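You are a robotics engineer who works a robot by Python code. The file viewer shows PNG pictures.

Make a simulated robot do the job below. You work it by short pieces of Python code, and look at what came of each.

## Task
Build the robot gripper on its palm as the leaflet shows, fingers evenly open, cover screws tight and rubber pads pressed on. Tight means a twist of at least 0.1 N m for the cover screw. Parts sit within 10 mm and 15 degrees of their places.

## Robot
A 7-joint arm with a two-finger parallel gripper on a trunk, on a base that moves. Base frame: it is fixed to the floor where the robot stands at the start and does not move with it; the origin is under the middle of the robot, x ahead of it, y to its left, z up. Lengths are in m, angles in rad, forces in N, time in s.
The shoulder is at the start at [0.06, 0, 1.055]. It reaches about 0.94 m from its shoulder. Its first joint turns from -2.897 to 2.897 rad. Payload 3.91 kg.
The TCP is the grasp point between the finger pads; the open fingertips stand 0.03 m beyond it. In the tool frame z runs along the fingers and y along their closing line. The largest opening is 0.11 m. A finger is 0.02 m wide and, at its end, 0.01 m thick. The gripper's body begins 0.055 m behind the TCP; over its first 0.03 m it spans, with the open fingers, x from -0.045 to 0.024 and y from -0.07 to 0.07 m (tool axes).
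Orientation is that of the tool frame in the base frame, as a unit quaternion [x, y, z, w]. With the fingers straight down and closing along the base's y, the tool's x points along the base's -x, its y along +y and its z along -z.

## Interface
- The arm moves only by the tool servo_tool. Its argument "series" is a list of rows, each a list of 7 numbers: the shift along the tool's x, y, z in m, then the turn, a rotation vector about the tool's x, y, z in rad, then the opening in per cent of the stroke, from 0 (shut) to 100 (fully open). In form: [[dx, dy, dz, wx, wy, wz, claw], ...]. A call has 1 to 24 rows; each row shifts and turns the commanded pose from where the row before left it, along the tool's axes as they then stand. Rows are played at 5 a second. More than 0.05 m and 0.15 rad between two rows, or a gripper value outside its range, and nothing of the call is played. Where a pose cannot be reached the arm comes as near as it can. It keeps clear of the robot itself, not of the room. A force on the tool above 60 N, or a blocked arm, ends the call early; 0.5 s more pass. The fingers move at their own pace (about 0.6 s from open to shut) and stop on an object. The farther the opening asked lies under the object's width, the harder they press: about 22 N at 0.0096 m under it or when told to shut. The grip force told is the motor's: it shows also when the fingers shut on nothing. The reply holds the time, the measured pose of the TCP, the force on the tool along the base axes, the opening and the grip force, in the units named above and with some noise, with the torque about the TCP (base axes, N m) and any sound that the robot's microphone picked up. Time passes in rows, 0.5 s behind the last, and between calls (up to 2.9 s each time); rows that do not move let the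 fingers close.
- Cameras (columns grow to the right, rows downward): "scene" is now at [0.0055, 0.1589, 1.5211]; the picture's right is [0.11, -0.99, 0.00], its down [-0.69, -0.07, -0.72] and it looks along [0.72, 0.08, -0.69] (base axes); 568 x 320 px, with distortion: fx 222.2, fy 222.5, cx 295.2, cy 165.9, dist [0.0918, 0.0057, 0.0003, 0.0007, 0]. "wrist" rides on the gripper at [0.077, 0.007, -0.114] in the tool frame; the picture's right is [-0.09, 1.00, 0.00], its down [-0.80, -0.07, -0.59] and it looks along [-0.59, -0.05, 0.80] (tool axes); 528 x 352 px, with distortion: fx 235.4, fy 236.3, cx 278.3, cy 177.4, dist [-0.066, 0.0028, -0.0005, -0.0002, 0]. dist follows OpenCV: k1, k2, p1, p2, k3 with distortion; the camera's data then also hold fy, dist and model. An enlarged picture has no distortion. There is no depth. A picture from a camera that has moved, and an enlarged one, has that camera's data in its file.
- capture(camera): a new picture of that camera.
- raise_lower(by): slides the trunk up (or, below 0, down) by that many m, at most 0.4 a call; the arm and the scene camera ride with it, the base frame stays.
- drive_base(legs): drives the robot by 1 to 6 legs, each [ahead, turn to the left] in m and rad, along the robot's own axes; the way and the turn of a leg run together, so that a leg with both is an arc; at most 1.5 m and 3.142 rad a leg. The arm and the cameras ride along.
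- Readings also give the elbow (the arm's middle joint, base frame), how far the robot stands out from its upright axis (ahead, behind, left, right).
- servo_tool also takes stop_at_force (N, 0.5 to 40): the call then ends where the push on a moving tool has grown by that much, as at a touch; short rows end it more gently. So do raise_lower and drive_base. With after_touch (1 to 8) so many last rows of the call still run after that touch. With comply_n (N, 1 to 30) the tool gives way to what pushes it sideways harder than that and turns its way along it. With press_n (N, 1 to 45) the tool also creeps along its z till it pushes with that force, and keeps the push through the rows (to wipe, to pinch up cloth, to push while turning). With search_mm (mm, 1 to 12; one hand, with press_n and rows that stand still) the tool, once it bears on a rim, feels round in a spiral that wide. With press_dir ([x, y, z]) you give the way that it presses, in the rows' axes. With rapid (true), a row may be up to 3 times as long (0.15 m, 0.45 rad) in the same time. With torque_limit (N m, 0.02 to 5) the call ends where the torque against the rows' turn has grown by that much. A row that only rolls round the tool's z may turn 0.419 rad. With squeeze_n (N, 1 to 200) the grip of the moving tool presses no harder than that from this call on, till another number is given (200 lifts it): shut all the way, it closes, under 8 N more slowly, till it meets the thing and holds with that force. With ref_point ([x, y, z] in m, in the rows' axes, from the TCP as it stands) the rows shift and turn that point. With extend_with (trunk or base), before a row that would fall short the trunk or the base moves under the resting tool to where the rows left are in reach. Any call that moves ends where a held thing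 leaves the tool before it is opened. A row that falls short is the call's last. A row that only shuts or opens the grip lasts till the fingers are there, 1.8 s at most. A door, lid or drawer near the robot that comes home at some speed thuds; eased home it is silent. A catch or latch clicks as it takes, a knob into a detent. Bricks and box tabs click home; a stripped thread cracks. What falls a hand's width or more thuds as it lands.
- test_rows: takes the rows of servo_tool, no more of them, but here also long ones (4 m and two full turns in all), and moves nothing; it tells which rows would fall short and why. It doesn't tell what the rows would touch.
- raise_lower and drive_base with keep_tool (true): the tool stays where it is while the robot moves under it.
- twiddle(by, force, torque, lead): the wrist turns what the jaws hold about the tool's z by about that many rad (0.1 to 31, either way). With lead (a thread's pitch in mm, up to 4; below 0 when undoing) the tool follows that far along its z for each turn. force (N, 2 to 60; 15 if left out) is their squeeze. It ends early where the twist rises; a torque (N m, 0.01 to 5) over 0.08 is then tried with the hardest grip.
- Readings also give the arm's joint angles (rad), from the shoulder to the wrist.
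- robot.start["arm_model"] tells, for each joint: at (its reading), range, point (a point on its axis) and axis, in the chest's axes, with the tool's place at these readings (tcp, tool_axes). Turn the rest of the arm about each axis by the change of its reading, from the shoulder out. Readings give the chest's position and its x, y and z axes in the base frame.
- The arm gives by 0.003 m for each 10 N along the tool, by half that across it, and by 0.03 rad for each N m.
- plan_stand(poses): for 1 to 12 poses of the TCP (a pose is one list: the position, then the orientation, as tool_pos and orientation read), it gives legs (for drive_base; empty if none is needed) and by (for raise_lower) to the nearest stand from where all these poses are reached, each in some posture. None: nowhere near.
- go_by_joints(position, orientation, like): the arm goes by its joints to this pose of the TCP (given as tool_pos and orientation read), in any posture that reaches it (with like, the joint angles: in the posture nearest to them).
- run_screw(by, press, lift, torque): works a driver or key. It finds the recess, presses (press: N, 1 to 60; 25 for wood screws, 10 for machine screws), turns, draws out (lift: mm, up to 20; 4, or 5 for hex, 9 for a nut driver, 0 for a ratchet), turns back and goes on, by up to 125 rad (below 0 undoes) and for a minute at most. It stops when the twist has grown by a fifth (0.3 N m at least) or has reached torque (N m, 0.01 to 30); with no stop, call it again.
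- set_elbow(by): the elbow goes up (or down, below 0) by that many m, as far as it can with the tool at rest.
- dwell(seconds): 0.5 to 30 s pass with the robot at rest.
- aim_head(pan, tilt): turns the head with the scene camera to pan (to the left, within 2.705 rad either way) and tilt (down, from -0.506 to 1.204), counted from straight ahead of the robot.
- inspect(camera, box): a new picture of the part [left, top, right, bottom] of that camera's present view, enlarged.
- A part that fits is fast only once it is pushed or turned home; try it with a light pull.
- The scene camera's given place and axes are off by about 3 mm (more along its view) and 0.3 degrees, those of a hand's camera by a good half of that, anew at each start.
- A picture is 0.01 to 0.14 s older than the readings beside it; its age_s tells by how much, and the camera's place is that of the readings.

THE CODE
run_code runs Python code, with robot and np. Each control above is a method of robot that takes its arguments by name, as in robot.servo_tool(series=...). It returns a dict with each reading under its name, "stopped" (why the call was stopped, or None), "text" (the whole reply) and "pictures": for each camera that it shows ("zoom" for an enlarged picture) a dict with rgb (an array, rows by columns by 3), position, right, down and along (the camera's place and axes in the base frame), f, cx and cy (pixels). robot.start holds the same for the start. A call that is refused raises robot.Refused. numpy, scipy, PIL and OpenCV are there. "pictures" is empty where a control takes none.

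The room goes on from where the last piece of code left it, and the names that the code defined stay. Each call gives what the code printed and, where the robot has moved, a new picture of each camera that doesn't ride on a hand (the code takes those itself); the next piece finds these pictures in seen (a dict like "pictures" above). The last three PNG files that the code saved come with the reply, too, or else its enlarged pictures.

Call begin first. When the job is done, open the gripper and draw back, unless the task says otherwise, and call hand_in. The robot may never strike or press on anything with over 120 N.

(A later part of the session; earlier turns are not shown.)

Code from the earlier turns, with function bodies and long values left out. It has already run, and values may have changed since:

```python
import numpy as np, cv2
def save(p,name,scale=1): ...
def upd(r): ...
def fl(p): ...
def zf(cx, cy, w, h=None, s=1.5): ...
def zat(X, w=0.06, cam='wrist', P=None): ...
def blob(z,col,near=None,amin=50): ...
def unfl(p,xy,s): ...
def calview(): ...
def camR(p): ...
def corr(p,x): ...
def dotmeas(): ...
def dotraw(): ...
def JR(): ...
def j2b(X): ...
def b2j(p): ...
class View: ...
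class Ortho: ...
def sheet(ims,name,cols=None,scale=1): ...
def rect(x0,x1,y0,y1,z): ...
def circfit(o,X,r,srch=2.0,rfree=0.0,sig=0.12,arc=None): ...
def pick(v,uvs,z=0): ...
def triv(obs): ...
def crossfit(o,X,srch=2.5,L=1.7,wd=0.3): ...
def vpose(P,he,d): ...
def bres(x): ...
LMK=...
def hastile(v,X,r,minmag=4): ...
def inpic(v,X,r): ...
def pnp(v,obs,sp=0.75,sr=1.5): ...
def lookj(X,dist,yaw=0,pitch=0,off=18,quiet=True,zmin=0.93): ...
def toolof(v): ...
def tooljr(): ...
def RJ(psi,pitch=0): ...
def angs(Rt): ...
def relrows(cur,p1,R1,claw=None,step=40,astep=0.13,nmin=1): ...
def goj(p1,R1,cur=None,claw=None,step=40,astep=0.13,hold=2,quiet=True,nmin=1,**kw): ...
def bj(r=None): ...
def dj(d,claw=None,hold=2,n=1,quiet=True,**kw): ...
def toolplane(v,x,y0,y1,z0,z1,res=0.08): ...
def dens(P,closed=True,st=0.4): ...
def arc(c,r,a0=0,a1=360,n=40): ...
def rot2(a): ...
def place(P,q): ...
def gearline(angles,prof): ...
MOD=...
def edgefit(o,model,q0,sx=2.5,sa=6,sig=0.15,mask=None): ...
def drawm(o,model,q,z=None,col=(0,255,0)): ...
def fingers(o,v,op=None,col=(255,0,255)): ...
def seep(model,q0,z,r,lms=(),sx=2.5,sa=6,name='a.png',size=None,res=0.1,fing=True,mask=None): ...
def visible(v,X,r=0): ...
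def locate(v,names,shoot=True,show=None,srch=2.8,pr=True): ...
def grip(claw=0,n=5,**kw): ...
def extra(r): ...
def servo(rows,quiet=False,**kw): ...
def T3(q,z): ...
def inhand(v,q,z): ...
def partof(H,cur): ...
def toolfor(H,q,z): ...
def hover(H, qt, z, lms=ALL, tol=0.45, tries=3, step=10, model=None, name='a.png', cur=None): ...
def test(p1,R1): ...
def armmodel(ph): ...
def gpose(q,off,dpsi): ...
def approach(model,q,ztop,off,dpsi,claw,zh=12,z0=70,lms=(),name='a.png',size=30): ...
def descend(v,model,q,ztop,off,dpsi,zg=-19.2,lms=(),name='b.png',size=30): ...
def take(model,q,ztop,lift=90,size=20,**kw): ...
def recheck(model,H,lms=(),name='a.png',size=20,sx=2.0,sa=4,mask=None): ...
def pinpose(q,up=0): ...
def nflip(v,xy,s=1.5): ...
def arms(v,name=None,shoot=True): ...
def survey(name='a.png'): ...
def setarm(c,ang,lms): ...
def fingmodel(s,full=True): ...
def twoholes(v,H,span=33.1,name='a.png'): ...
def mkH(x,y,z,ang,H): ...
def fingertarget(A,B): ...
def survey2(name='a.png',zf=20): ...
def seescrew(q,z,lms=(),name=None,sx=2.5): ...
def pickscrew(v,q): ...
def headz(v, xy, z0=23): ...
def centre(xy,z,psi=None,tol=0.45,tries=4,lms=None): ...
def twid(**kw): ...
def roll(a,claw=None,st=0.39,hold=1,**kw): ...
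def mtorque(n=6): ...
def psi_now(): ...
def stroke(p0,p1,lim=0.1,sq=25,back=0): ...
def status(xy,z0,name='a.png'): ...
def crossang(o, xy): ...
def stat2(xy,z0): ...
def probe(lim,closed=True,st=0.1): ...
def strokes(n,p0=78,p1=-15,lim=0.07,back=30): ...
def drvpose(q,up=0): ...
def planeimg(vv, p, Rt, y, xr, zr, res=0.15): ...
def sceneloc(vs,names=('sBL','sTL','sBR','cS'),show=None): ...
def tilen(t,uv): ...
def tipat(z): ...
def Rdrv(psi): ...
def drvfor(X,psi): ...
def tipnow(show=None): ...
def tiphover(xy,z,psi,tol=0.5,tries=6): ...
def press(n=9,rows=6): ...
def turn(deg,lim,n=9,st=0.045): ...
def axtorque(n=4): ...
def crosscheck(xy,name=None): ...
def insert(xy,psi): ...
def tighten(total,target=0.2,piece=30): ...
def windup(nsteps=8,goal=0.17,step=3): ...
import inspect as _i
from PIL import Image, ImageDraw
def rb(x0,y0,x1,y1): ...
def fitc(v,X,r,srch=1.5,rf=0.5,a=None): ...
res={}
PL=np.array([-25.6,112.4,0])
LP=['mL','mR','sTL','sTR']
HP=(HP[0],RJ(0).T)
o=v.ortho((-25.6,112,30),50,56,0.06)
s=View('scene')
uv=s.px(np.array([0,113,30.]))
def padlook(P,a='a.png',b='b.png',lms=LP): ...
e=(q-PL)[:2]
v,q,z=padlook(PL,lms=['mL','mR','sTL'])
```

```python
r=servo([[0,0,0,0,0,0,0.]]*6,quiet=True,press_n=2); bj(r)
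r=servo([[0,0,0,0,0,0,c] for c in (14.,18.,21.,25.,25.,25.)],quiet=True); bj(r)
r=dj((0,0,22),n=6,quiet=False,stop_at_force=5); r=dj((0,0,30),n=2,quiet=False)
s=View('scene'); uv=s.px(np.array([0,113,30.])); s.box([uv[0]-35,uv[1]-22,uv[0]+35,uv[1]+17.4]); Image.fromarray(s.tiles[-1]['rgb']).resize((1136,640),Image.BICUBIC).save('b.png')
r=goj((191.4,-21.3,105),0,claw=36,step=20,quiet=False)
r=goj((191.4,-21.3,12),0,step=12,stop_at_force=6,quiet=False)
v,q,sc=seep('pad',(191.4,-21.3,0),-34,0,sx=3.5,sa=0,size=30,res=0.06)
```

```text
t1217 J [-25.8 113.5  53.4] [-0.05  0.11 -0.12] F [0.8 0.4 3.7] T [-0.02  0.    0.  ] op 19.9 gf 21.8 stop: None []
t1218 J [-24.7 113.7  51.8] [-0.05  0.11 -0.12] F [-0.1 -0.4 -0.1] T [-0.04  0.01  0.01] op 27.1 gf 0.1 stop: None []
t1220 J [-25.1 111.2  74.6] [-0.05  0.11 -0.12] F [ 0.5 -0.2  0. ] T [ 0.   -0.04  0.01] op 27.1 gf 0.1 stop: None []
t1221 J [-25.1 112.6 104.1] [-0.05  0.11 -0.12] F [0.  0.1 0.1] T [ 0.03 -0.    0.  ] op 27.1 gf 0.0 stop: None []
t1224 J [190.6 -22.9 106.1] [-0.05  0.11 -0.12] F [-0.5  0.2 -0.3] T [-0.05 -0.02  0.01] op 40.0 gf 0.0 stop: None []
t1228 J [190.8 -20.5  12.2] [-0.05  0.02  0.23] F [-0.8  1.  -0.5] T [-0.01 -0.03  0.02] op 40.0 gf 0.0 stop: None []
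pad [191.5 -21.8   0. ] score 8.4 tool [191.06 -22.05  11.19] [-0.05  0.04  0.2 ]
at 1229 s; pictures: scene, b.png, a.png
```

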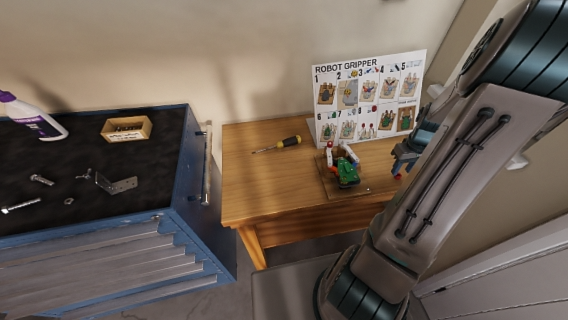

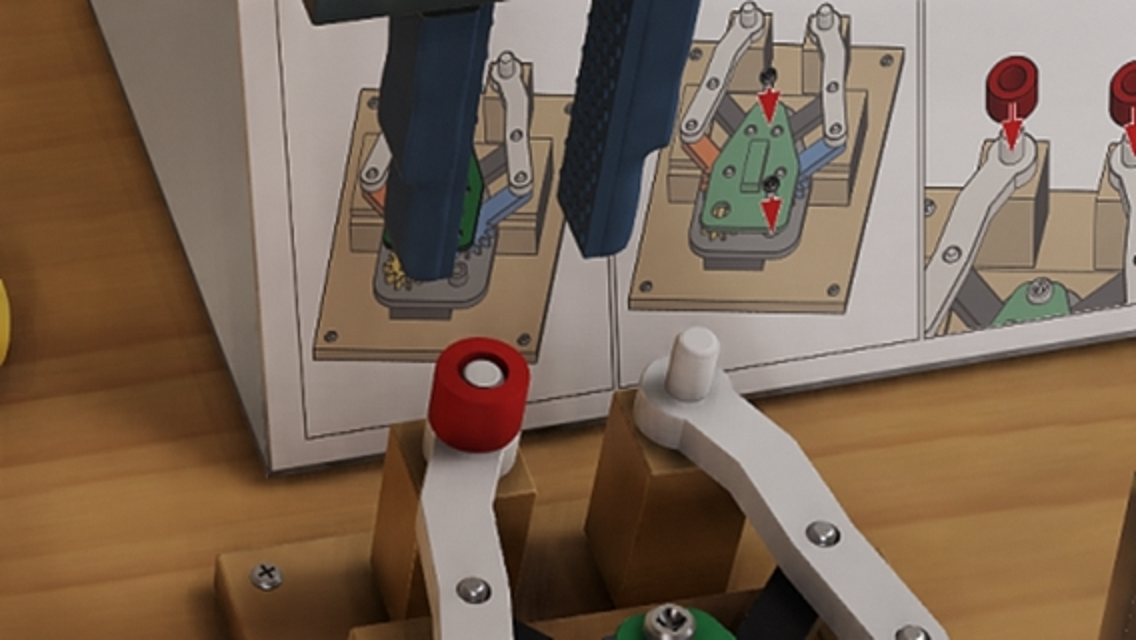

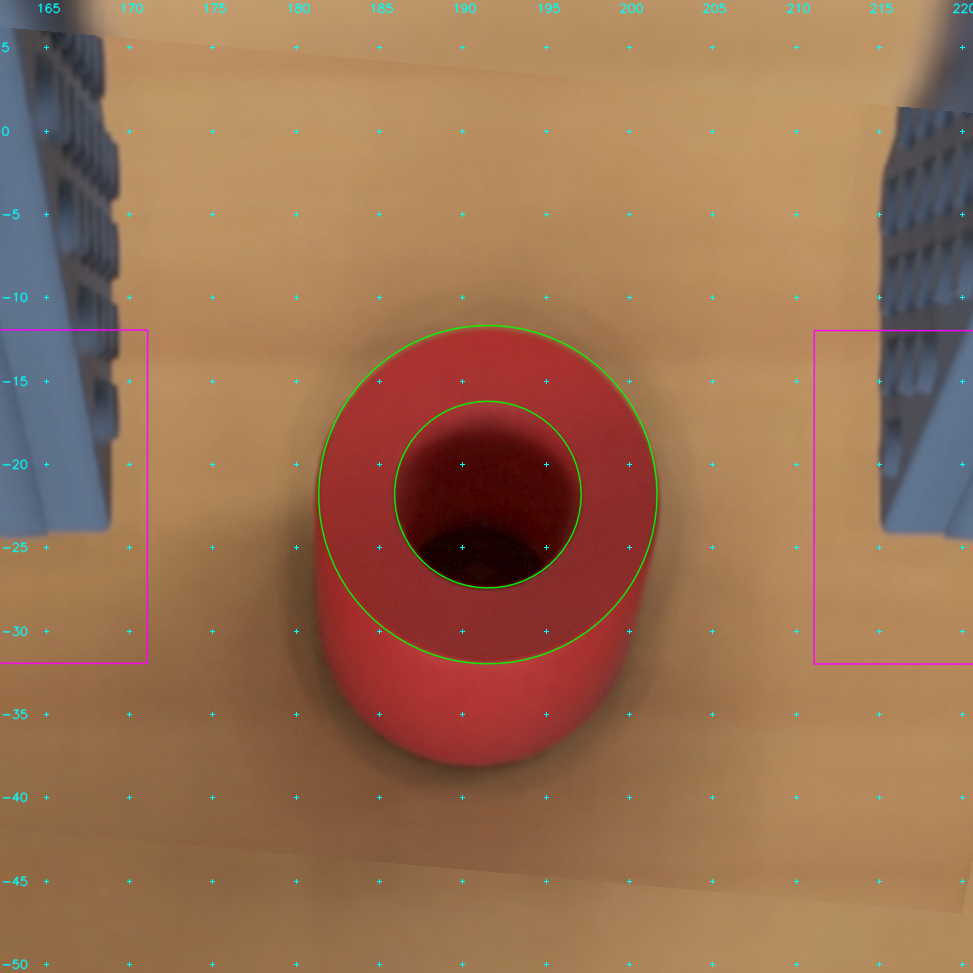

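```python
r=goj((q[0],q[1],-17),0,toolof(v),step=4,stop_at_force=4,quiet=False)
for k in range(3):
    v,q,sc=seep('pad',q,-34,0,sx=3,sa=0,size=30,res=0.06,name=None); print('in tool',inhand(v,q,-34)[0].round(2))
    p,Rt=toolof(v)
    if np.linalg.norm(p[:2]-q[:2])<1.2 and p[2]>-18.5: break
    r=goj((q[0],q[1],-17),0,toolof(v),step=4,stop_at_force=4,quiet=False)
grip(0,6)
v,q,sc=seep('pad',q,-34,0,sx=3,sa=0,size=20,res=0.05,name=None)
dz=(tooljr()[0][2]-toolof(v)[0][2])/2; v.c[2]+=dz; q,sc=edgefit(v.ortho(np.r_[q[:2],-34],40,40,0.05),MOD['pad'],q,1,0)
HP=inhand(v,q,-34); print('in tool',HP[0].round(2),dz); HP=(HP[0],RJ(0).T)
dj((0,0,15),n=3); dj((0,0,105),n=4,quiet=False)
r=goj((25.5,135,100),0,step=20,quiet=False)
v=View(); locate(v,['sTL','sTR'])
for n,X,r_,a in [('dR',(25.3,113.5,20),10.4,(-10,200)),('bR',(25.3,113.5,20),4.9,(190,350)),('mL',(-40.3,64.3,20),3.75,None),('mR',(40.1,65.3,20),3.75,None),('tR',(25.3,113.5,35),4.3,None),('tL',(-25.3,112.5,35),4.3,None),('pL',(-25.3,112.5,36),10.15,None)]:
    res[n]=fitc(v,np.array(X,float),r_,a=a); print(n,res[n][0].round(2),round(res[n][1],2),round(res[n][2],1))
v.cover(rect(-50,50,55,125,20),4); o=v.ortho((0,92,20),110,90,0.1); save(o.gain().grid(5).im,'a.png')
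```

```text
t1231 J [190.8 -20.9 -16.7] [-0.05  0.02  0.23] F [-0.5 -0.7  0.1] T [ 0.01 -0.    0.  ] op 40.0 gf 0.0 stop: None []
pad [190.25 -21.5    0.  ] score 8.2 tool [190.6  -20.39 -17.74] [ 0.18 -0.12  0.12]
in tool [ 1.14  0.32 16.26]
t1232 J [190.9 -20.8 -16.7] [-0.05  0.02  0.23] F [-0.6  0.3 -0.1] T [0.03 0.01 0.  ] op 19.8 gf 21.6 stop: None []
  >> mean force: [-0.08, -0.06, -0.02]
pad [190.65 -21.2    0.  ] score 8.2 tool [190.69 -20.41 -17.84] [ 0.18 -0.12  0.11]
in tool [ 0.47 -0.05 16.73] 0.5698757714667391
t1235 J [191.8 -17.  103.7] [-0.05  0.02  0.23] F [-0.   0.4  1.1] T [ 0.02 -0.05  0.  ] op 19.8 gf 21.9 stop: None []
t1238 J [ 27.  131.9  99.1] [-0.05 -0.02 -0.34] F [-0.2  0.2  0. ] T [-0.02  0.01  0.  ] op 19.8 gf 22.1 stop: None []
pose corr [ 0.1  0.4  0.4  0.5 -0.2  0.4] res sTL 0.01 sTR 0.02
dR [ 25.14 113.34  20.  ] 10.52 17.3
bR [ 25.22 114.2   20.  ] 5.1 9.5
mL [-39.34  64.48  20.  ] 3.75 20.4
mR [39.9  65.36 20.  ] 3.75 21.8
tR [ 25.5  113.34  35.  ] 4.5 7.9
tL [-24.82 112.66  35.  ] 4.02 21.0
pL [-24.84 112.7   36.  ] 10.09 8.5
at 1238 s; pictures: scene, a.png
```

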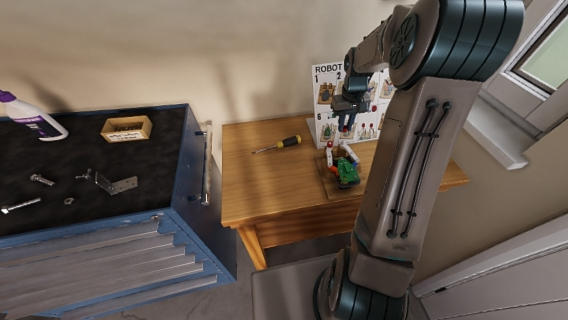

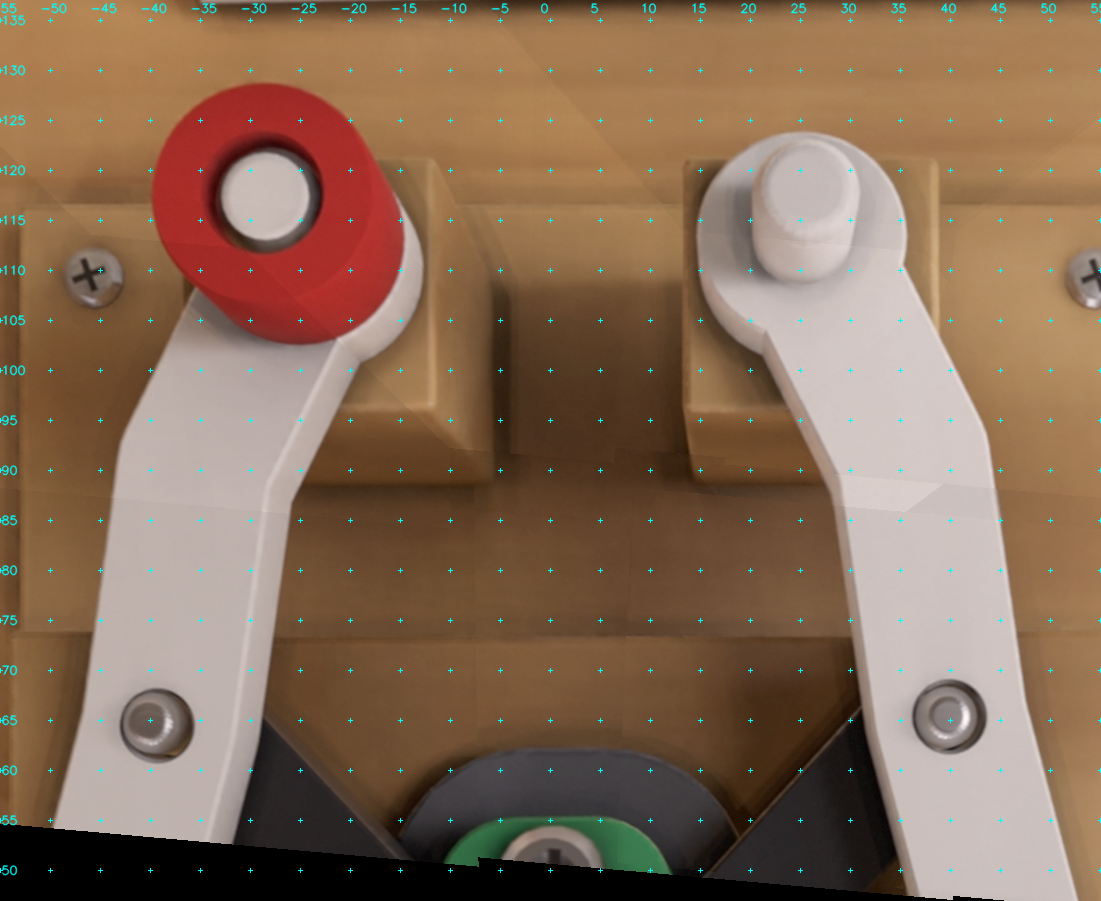

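```python
LMK['mL']=((-39.34,64.48,20),'c',3.75,0.07); LMK['mR']=((39.9,65.36,20),'c',3.75,0.07)
PR=np.array([25.25,113.45,0])
goj(*toolfor(HP,PR,62),toolof(v),step=10)
out=hover(HP,PR,54.5,LP,tol=0.7,tries=6)
v,q,z=padlook(PR,None,None); e=(q-PR)[:2]
assert np.linalg.norm(e)<1.3
r=dj((-e[0]*.5,-e[1]*.5,51.5-z),n=3,hold=1,stop_at_force=5,quiet=False)
v,q,z=padlook(PR); e=(q-PR)[:2]
```

```text
pose corr [ 0.1  0.4  1.3  0.6 -1.  -1.5] res mL 0.02 mR 0.03 sTL 0.01 sTR 0.09
 err [-1.38 -0.01  5.32 -0.1 ] tilt [-0.01  0.31]
pose corr [ 0.6 -0.2  0.3  0.  -1.7  0.1] res mL 0.03 mR 0.03 sTL 0.01 sTR 0.06
 err [-0.53 -0.42  0.1  -0.1 ] tilt [-0.15 -0.15]
pose corr [ 0.6 -0.2  0.3  0.  -1.7  0.1] res mL 0.03 mR 0.03 sTL 0.01 sTR 0.06
  pad by hand [-0.53 -0.42] top z 54.60
t1241 J [ 26.2 114.3  67.9] [-0.17  0.13  0.22] F [-0.  -0.8  0.1] T [ 0.03 -0.    0.  ] op 19.8 gf 21.6 stop: None []
pose corr [ 0.2  0.2  0.5  0.2 -0.7 -0.9] res mL 0.01 mR 0.03 sTL 0.02 sTR 0.08
  pad by hand [0.66 0.54] top z 51.74
at 1241 s; pictures: scene, a.png, b.png
```

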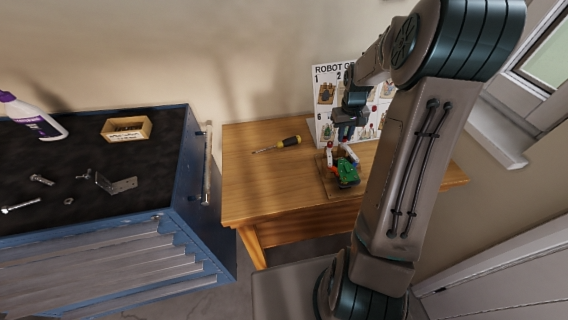

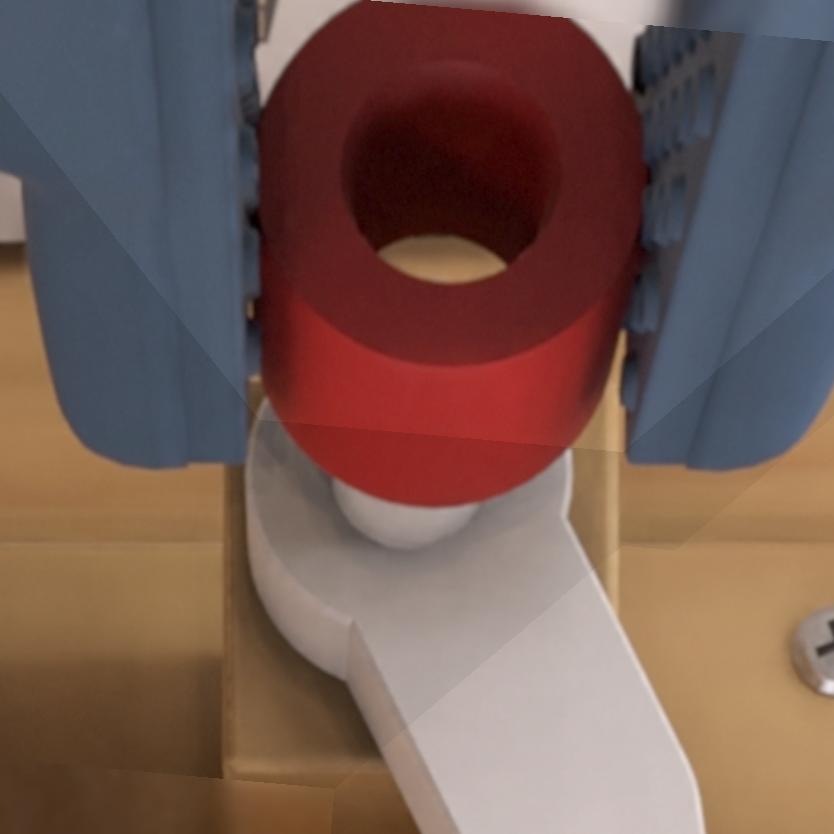

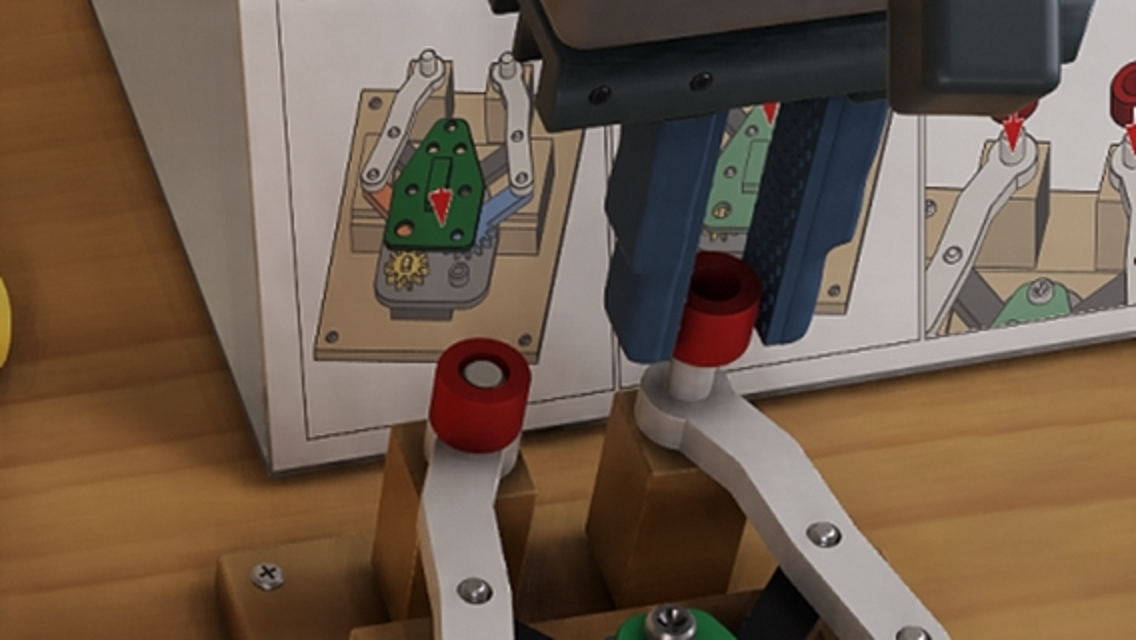

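```python
r=dj((-0.45,-0.4,-3),n=6,hold=0,stop_at_force=5,quiet=False)
if not r['stopped']: r=dj((0,0,-9),n=15,hold=0,stop_at_force=5,quiet=False)
print(mtorque(3)); v,q,z=padlook(PR,lms=['mL','sTL','sTR'])
```

```text
t1242 J [ 24.5 113.8  66.6] [-0.17  0.13  0.22] F [-0.5  0.2 -0.3] T [ 0.01 -0.   -0.04] op 19.8 gf 22.6 stop: None []
t1246 J [ 24.7 113.6  59.4] [-0.17  0.13  0.22] F [0.  0.9 0. ] T [ 0.01 -0.02  0.01] op 19.8 gf 21.9 stop: None []
(array([0.017, 0.001, 0.007]), array([ 0. , -0. , -0.2]))
pose corr [-0.1  0.1  0.5 -0.9  0.5 -0.9] res mL 0.03 sTL 0.05 sTR 0.06
  pad by hand [ 0.49 -0.17] top z 41.14
at 1247 s; pictures: scene, a.png, b.png
```

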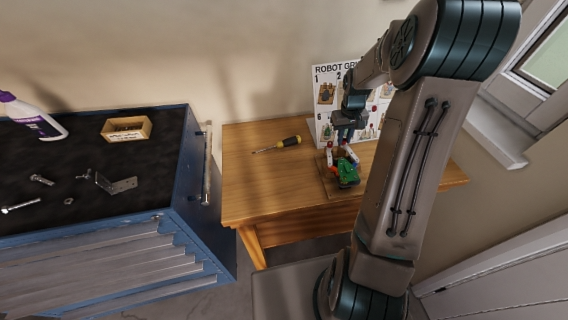

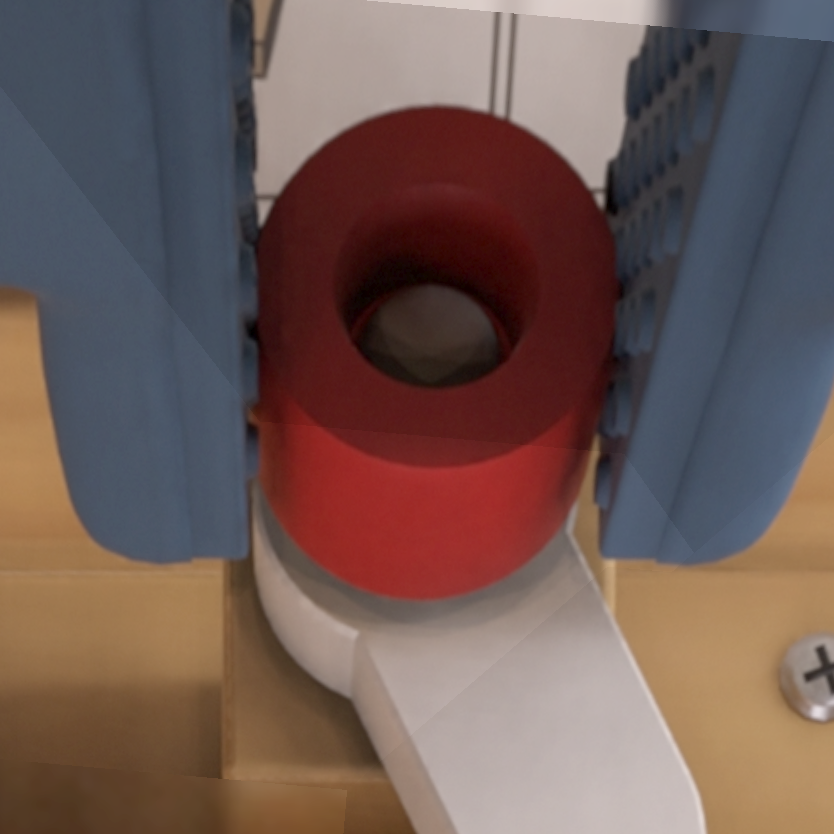

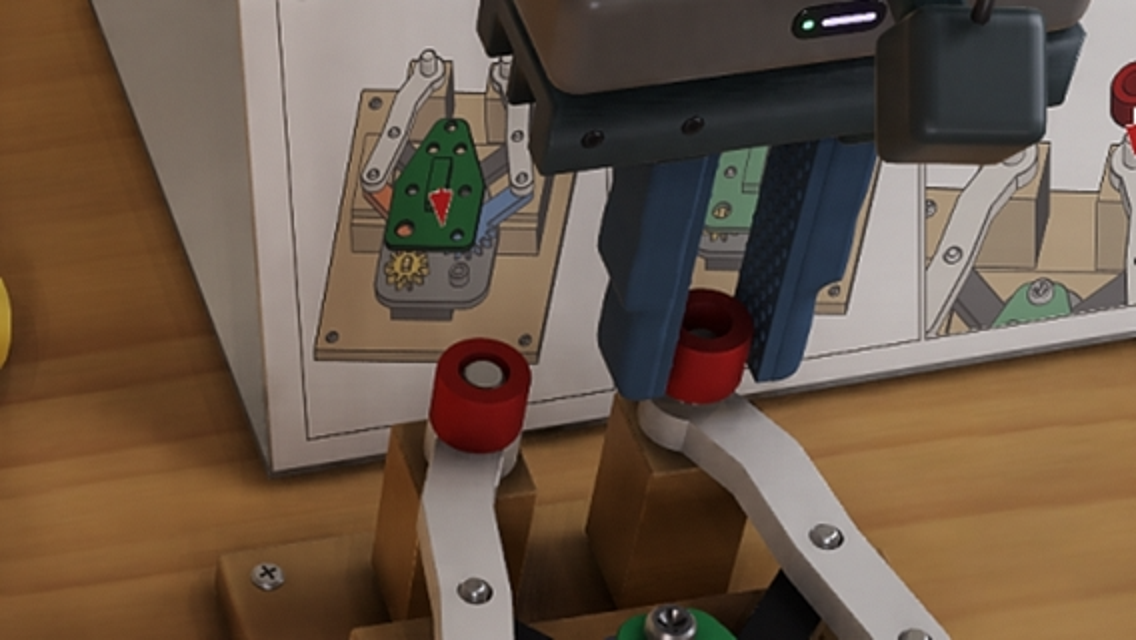

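```python
r=dj((-0.2,0,-8.5),n=18,hold=0,stop_at_force=5,quiet=False)
v,q,z=padlook(PR,None,None,['mL','sTL','sTR'])
for f in (10,16):
    r=servo([[0,0,0,0,0,0,0.]]*8,quiet=True,press_n=f); bj(r)
v,q,z=padlook(PR,lms=['mL','sTL','sTR'])
```

```text
>> heard: snap
t1251 J [ 25.2 114.8  53.3] [-0.17  0.13  0.22] F [-0.5  0.3  0.2] T [0.03 0.05 0.03] op 19.8 gf 22.3 stop: stopped in row 14: the force on the tool changed by as much as was asked; the commanded pose now lies on the row's line, as far along as the tool got [('heard', 'snap')]
pose corr [ 0.7 -0.2 -0.  -0.5 -0.9 -0.3] res mL 0.01 sTL 0.02 sTR 0.02
  pad by hand [0.25 0.14] top z 35.97
t1252 J [ 25.2 114.9  52.6] [-0.17  0.13  0.22] F [-0.1 -1.6  8.5] T [-0.1  0.   0. ] op 19.8 gf 22.0 stop: None []
t1254 J [ 25.2 115.   52.5] [-0.17  0.25  0.33] F [ 0.4 -0.1 15.5] T [-0.05  0.01  0.01] op 19.8 gf 22.1 stop: None []
pose corr [-0.1  0.1  0.5 -0.  -0.1 -0.5] res mL 0.01 sTL 0.01 sTR 0.02
  pad by hand [-0.33  0.54] top z 35.69
at 1254 s; pictures: scene, a.png, b.png
```

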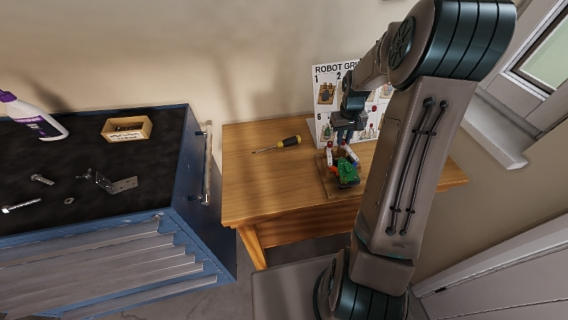

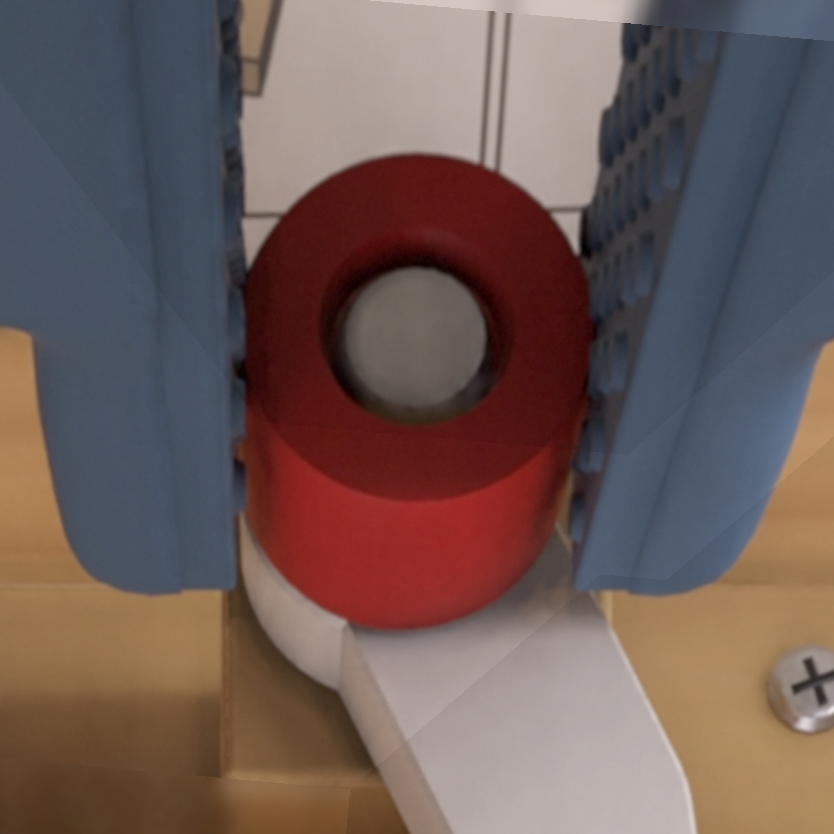

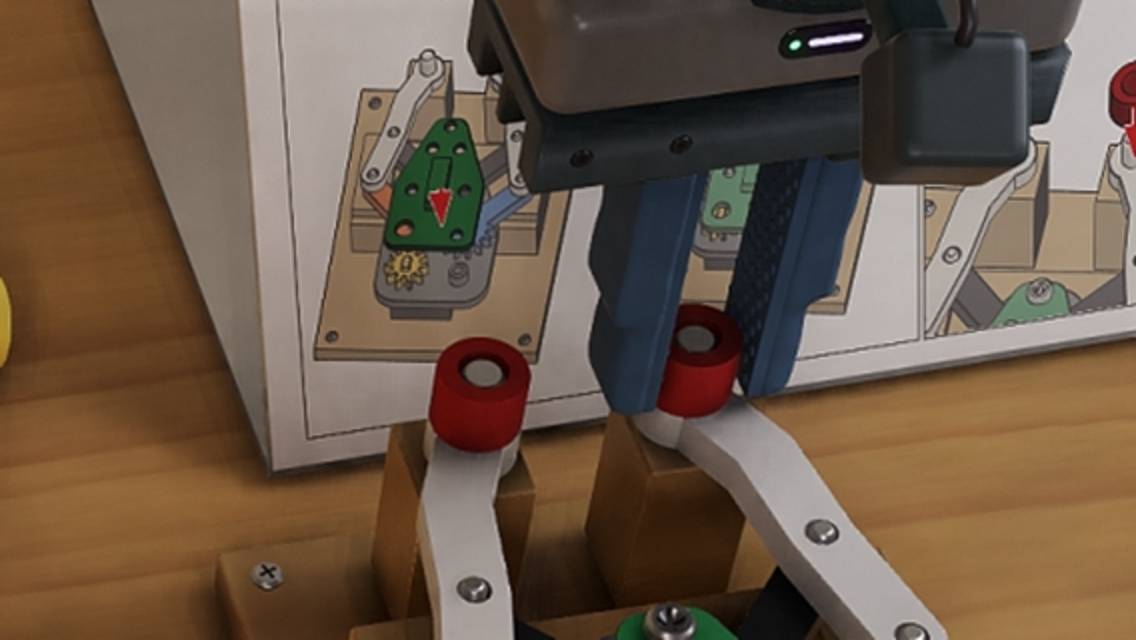

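```python
r=servo([[0,0,0,0,0,0,0.]]*6,quiet=True,press_n=2); bj(r)
r=servo([[0,0,0,0,0,0,c] for c in (14.,18.,21.,25.,25.,25.)],quiet=True); bj(r)
r=dj((0,0,22),n=6,quiet=False,stop_at_force=5); r=dj((0,0,35),n=2,quiet=False)
grip(100,3)
v=lookj((0,35,15),260,pitch=-14); bj(); locate(v,['sTL','sTR','sBL','sBR','gL','gR','lL','lR']); v.cover(rect(-65,65,-55,130,15),4)
o=v.ortho((0,40,20),140,200,0.15)
qL,s1=edgefit(o,MOD['fL'][:-1],(-48.9,32.5,75.2),2,3); qR,s2=edgefit(o,MOD['fR'][:-1],(48.7,32.5,104.8),2,3)
print('fingers',qL.round(2),qR.round(2),s1,s2)
print('arm angles',np.degrees(np.arctan2(qL[1],-(qL[0]+17.5))).round(1),np.degrees(np.arctan2(qR[1],qR[0]-17.5)).round(1))
for n,X in [('padL',(-25,112.6,36)),('padR',(25,113.6,36))]: print(n,fitc(v,np.array(X,float),10.1,2,0.3))
save(o.gain(0.8).im,'a.png')
Image.fromarray(v.P['rgb']).resize((1056,704)).rotate(180).save('b.png')
```

```text
t1256 J [ 25.1 114.9  52.6] [-0.17  0.13  0.22] F [-0.3  0.5  2.4] T [ 0.01 -0.04 -0.04] op 19.8 gf 22.4 stop: None []
t1257 J [ 24.6 114.1  51.2] [0.3  0.12 0.11] F [0.1 0.3 0. ] T [-0.01  0.01  0.02] op 27.2 gf 0.0 stop: None []
t1259 J [ 24.2 112.4  72.9] [0.3  0.12 0.11] F [ 0.1 -0.   0. ] T [-0.02 -0.02 -0.02] op 27.2 gf 0.1 stop: None []
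t1260 J [ 24.7 112.3 110. ] [0.3  0.12 0.11] F [-0.1 -0.3 -0.3] T [-0.03  0.02  0.  ] op 27.2 gf 0.0 stop: None []
t1261 J [ 24.7 112.6 109.7] [0.3  0.12 0.11] F [-0.2 -0.1  0.4] T [0.01 0.02 0.  ] op 110.2 gf 0.2 stop: None []
  >> mean force: [-0.13, 0.07, 0.26]
t1262 J [  0.6  64.2 144.6] [ -0.25  -0.26 -13.44] F [-0.2  0.1  0.5] T [-0.01 -0.02  0.02] op 110.2 gf 0.1 stop: None []
pose corr [-0.1 -0.3 -0.1 -0.3 -4.1 -0.9] res sTL 0.07 sTR 0.07 sBL 0.08 sBR 0.07 gL 0.28 gR 0.26 lL 0.33 lR 0.27
fingers [-47.53  32.34  75.78] [ 48.15  33.39 104.68] 12.243015055513345 14.190723041764251
arm angles 47.1 47.5
padL (array([-24.96, 112.76,  36.  ]), np.float64(10.079999999999998), np.float64(8.284400592752))
padR (array([ 24.54, 113.54,  36.  ]), np.float64(10.099999999999998), np.float64(8.858628974102366))
at 1262 s; pictures: scene, a.png, b.png
```

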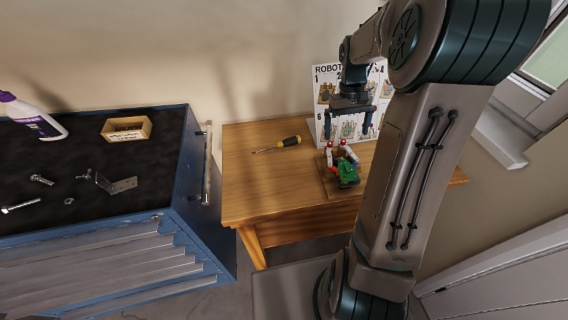

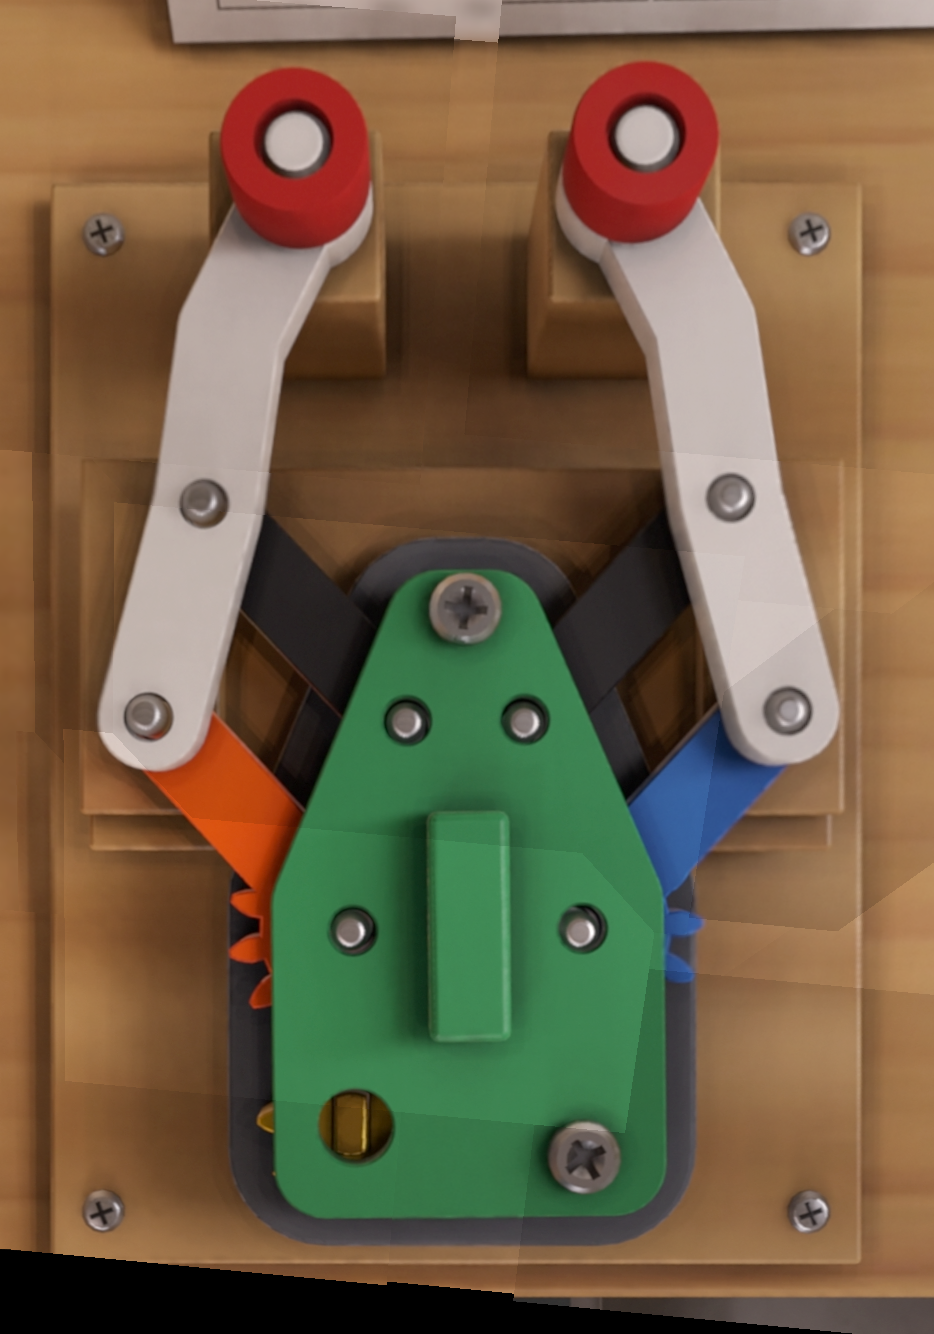

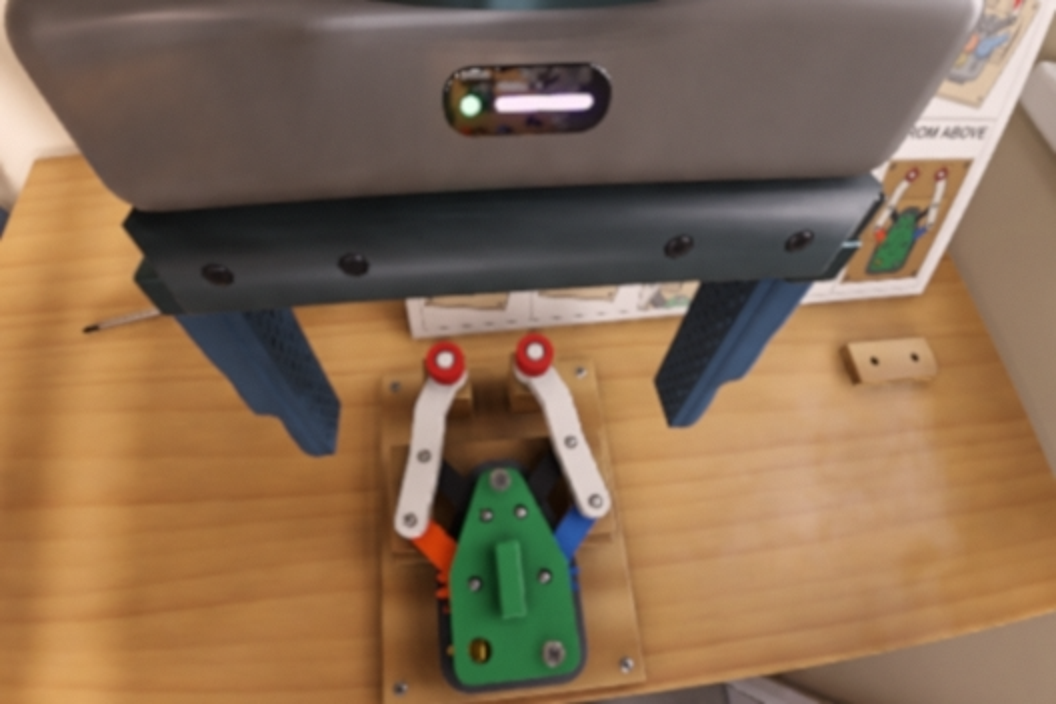

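```python
r=goj((-60,50,170),-45,step=20,quiet=False)
r=goj((-110,45,130),RJ(-90,28),step=20,astep=0.1,quiet=False)
v=View(); Image.fromarray(v.P['rgb']).resize((1056,704)).rotate(180).save('c.png')
P=np.array([[x,y,z] for x in (-58,58) for y in (-48,128) for z in (-5,38)],float); uv=v.px(P); lo=uv.min(0); hi=uv.max(0); c=(lo+hi)/2; w=max(hi[0]-lo[0],(hi[1]-lo[1])*1.5)
print(lo,hi)
for nm,X in [('a.png',(0,90,20)),('b.png',(0,5,12))]:
    u=v.px(np.array(X,float)); t_=v.box([max(0,u[0]-60),max(0,u[1]-40),max(0,u[0]-60)+120,max(0,u[1]-40)+80]); Image.fromarray(t_['rgb']).resize((1056,704),Image.BICUBIC).rotate(180).save(nm)
```

```text
t1264 J [-61.7  49.8 169.6] [-45.05   0.     0.  ] F [ 0.4  0.6 -0.3] T [ 0.    0.   -0.02] op 110.2 gf 0.0 stop: None []
t1267 J [-109.2   45.   130.5] [-89.88  27.16  -0.17] F [ 1.1  0.  -0.7] T [0.02 0.02 0.  ] op 110.2 gf 0.0 stop: None []
[182.6245  68.0006] [364.1246 168.7129]
at 1267 s; pictures: scene, c.png, a.png, b.png
```

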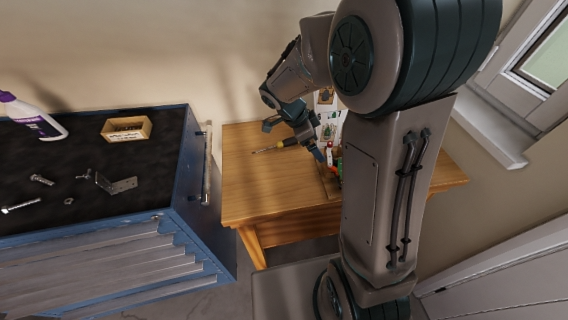

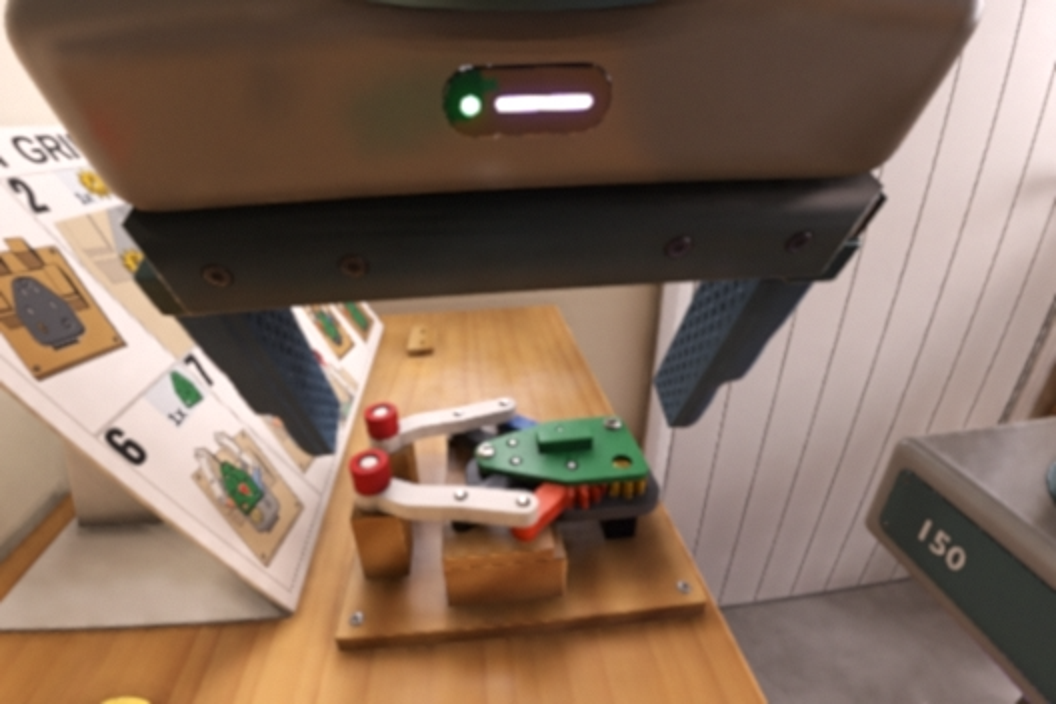

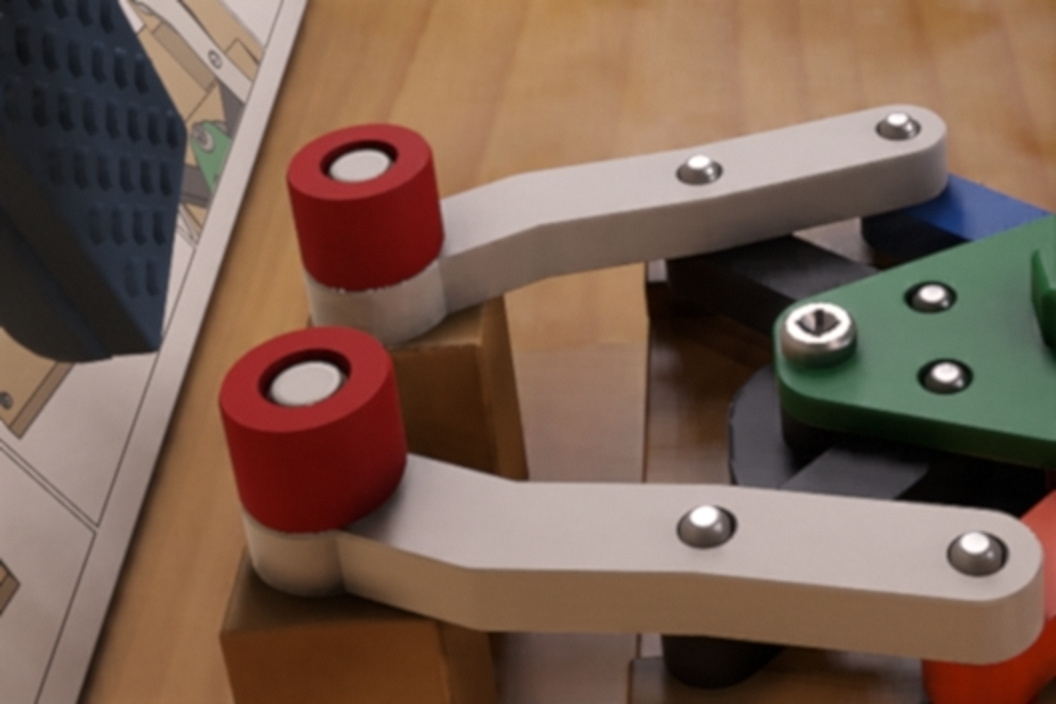

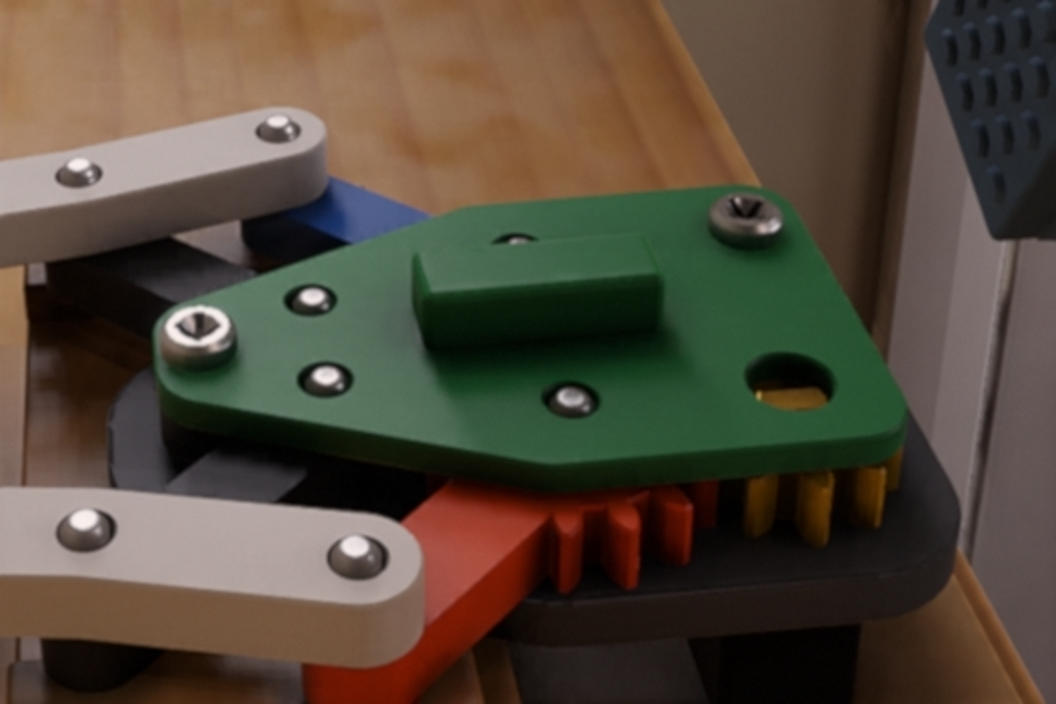

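```python
r=goj((-110,20,210),RJ(-50,10),step=20,astep=0.1,quiet=False)
r=goj((0,-40,270),RJ(0,0),claw=100,step=20,astep=0.1,quiet=False)
r=upd(robot.dwell(seconds=2))
v=View(); Image.fromarray(v.P['rgb']).resize((1056,704)).rotate(180).save('b.png')
s=View('scene'); s.box([215,50,475,215]); Image.fromarray(s.tiles[-1]['rgb']).resize((1136,720),Image.BICUBIC).save('a.png')
```

```text
t1269 J [-109.4   20.6  208.1] [-50.18   7.13   6.49] F [-0.3 -0.5  0.2] T [-0.04  0.02 -0.01] op 110.2 gf 0.0 stop: None []
t1271 J [ -0.7 -39.7 271.8] [ 0.53  0.21 -0.36] F [-0.6 -0.3  0.2] T [0.02 0.03 0.  ] op 110.2 gf 0.1 stop: None []
at 1273 s; pictures: scene, b.png, a.png
```

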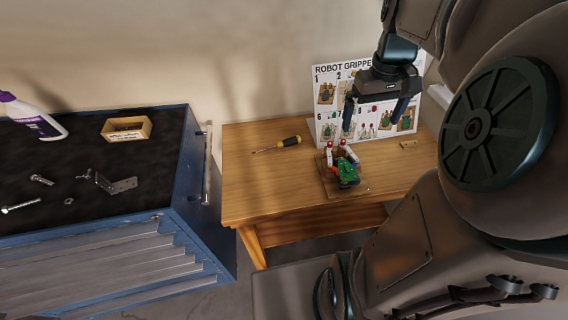

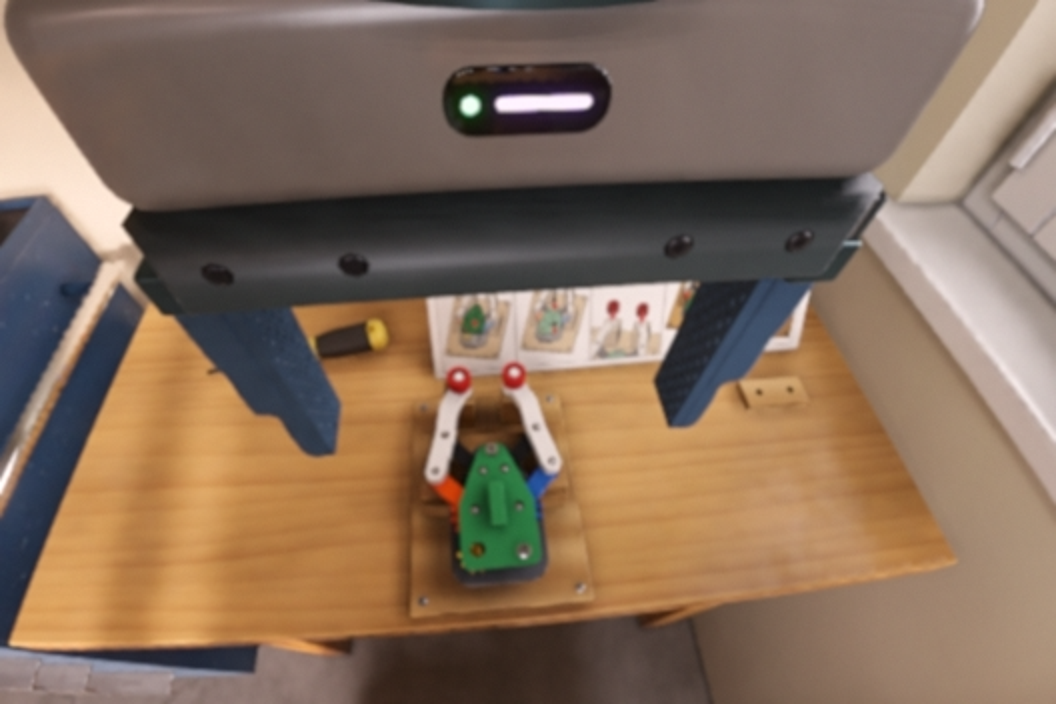

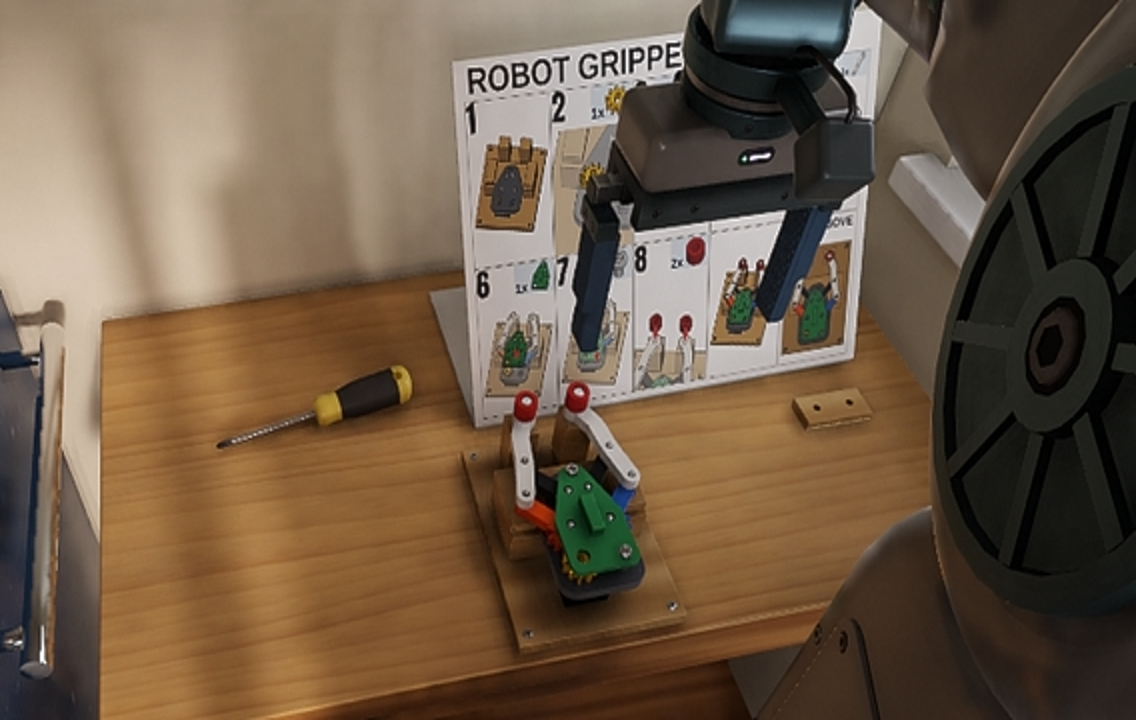

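Request:
hand_in()

```text
Handed in.
```

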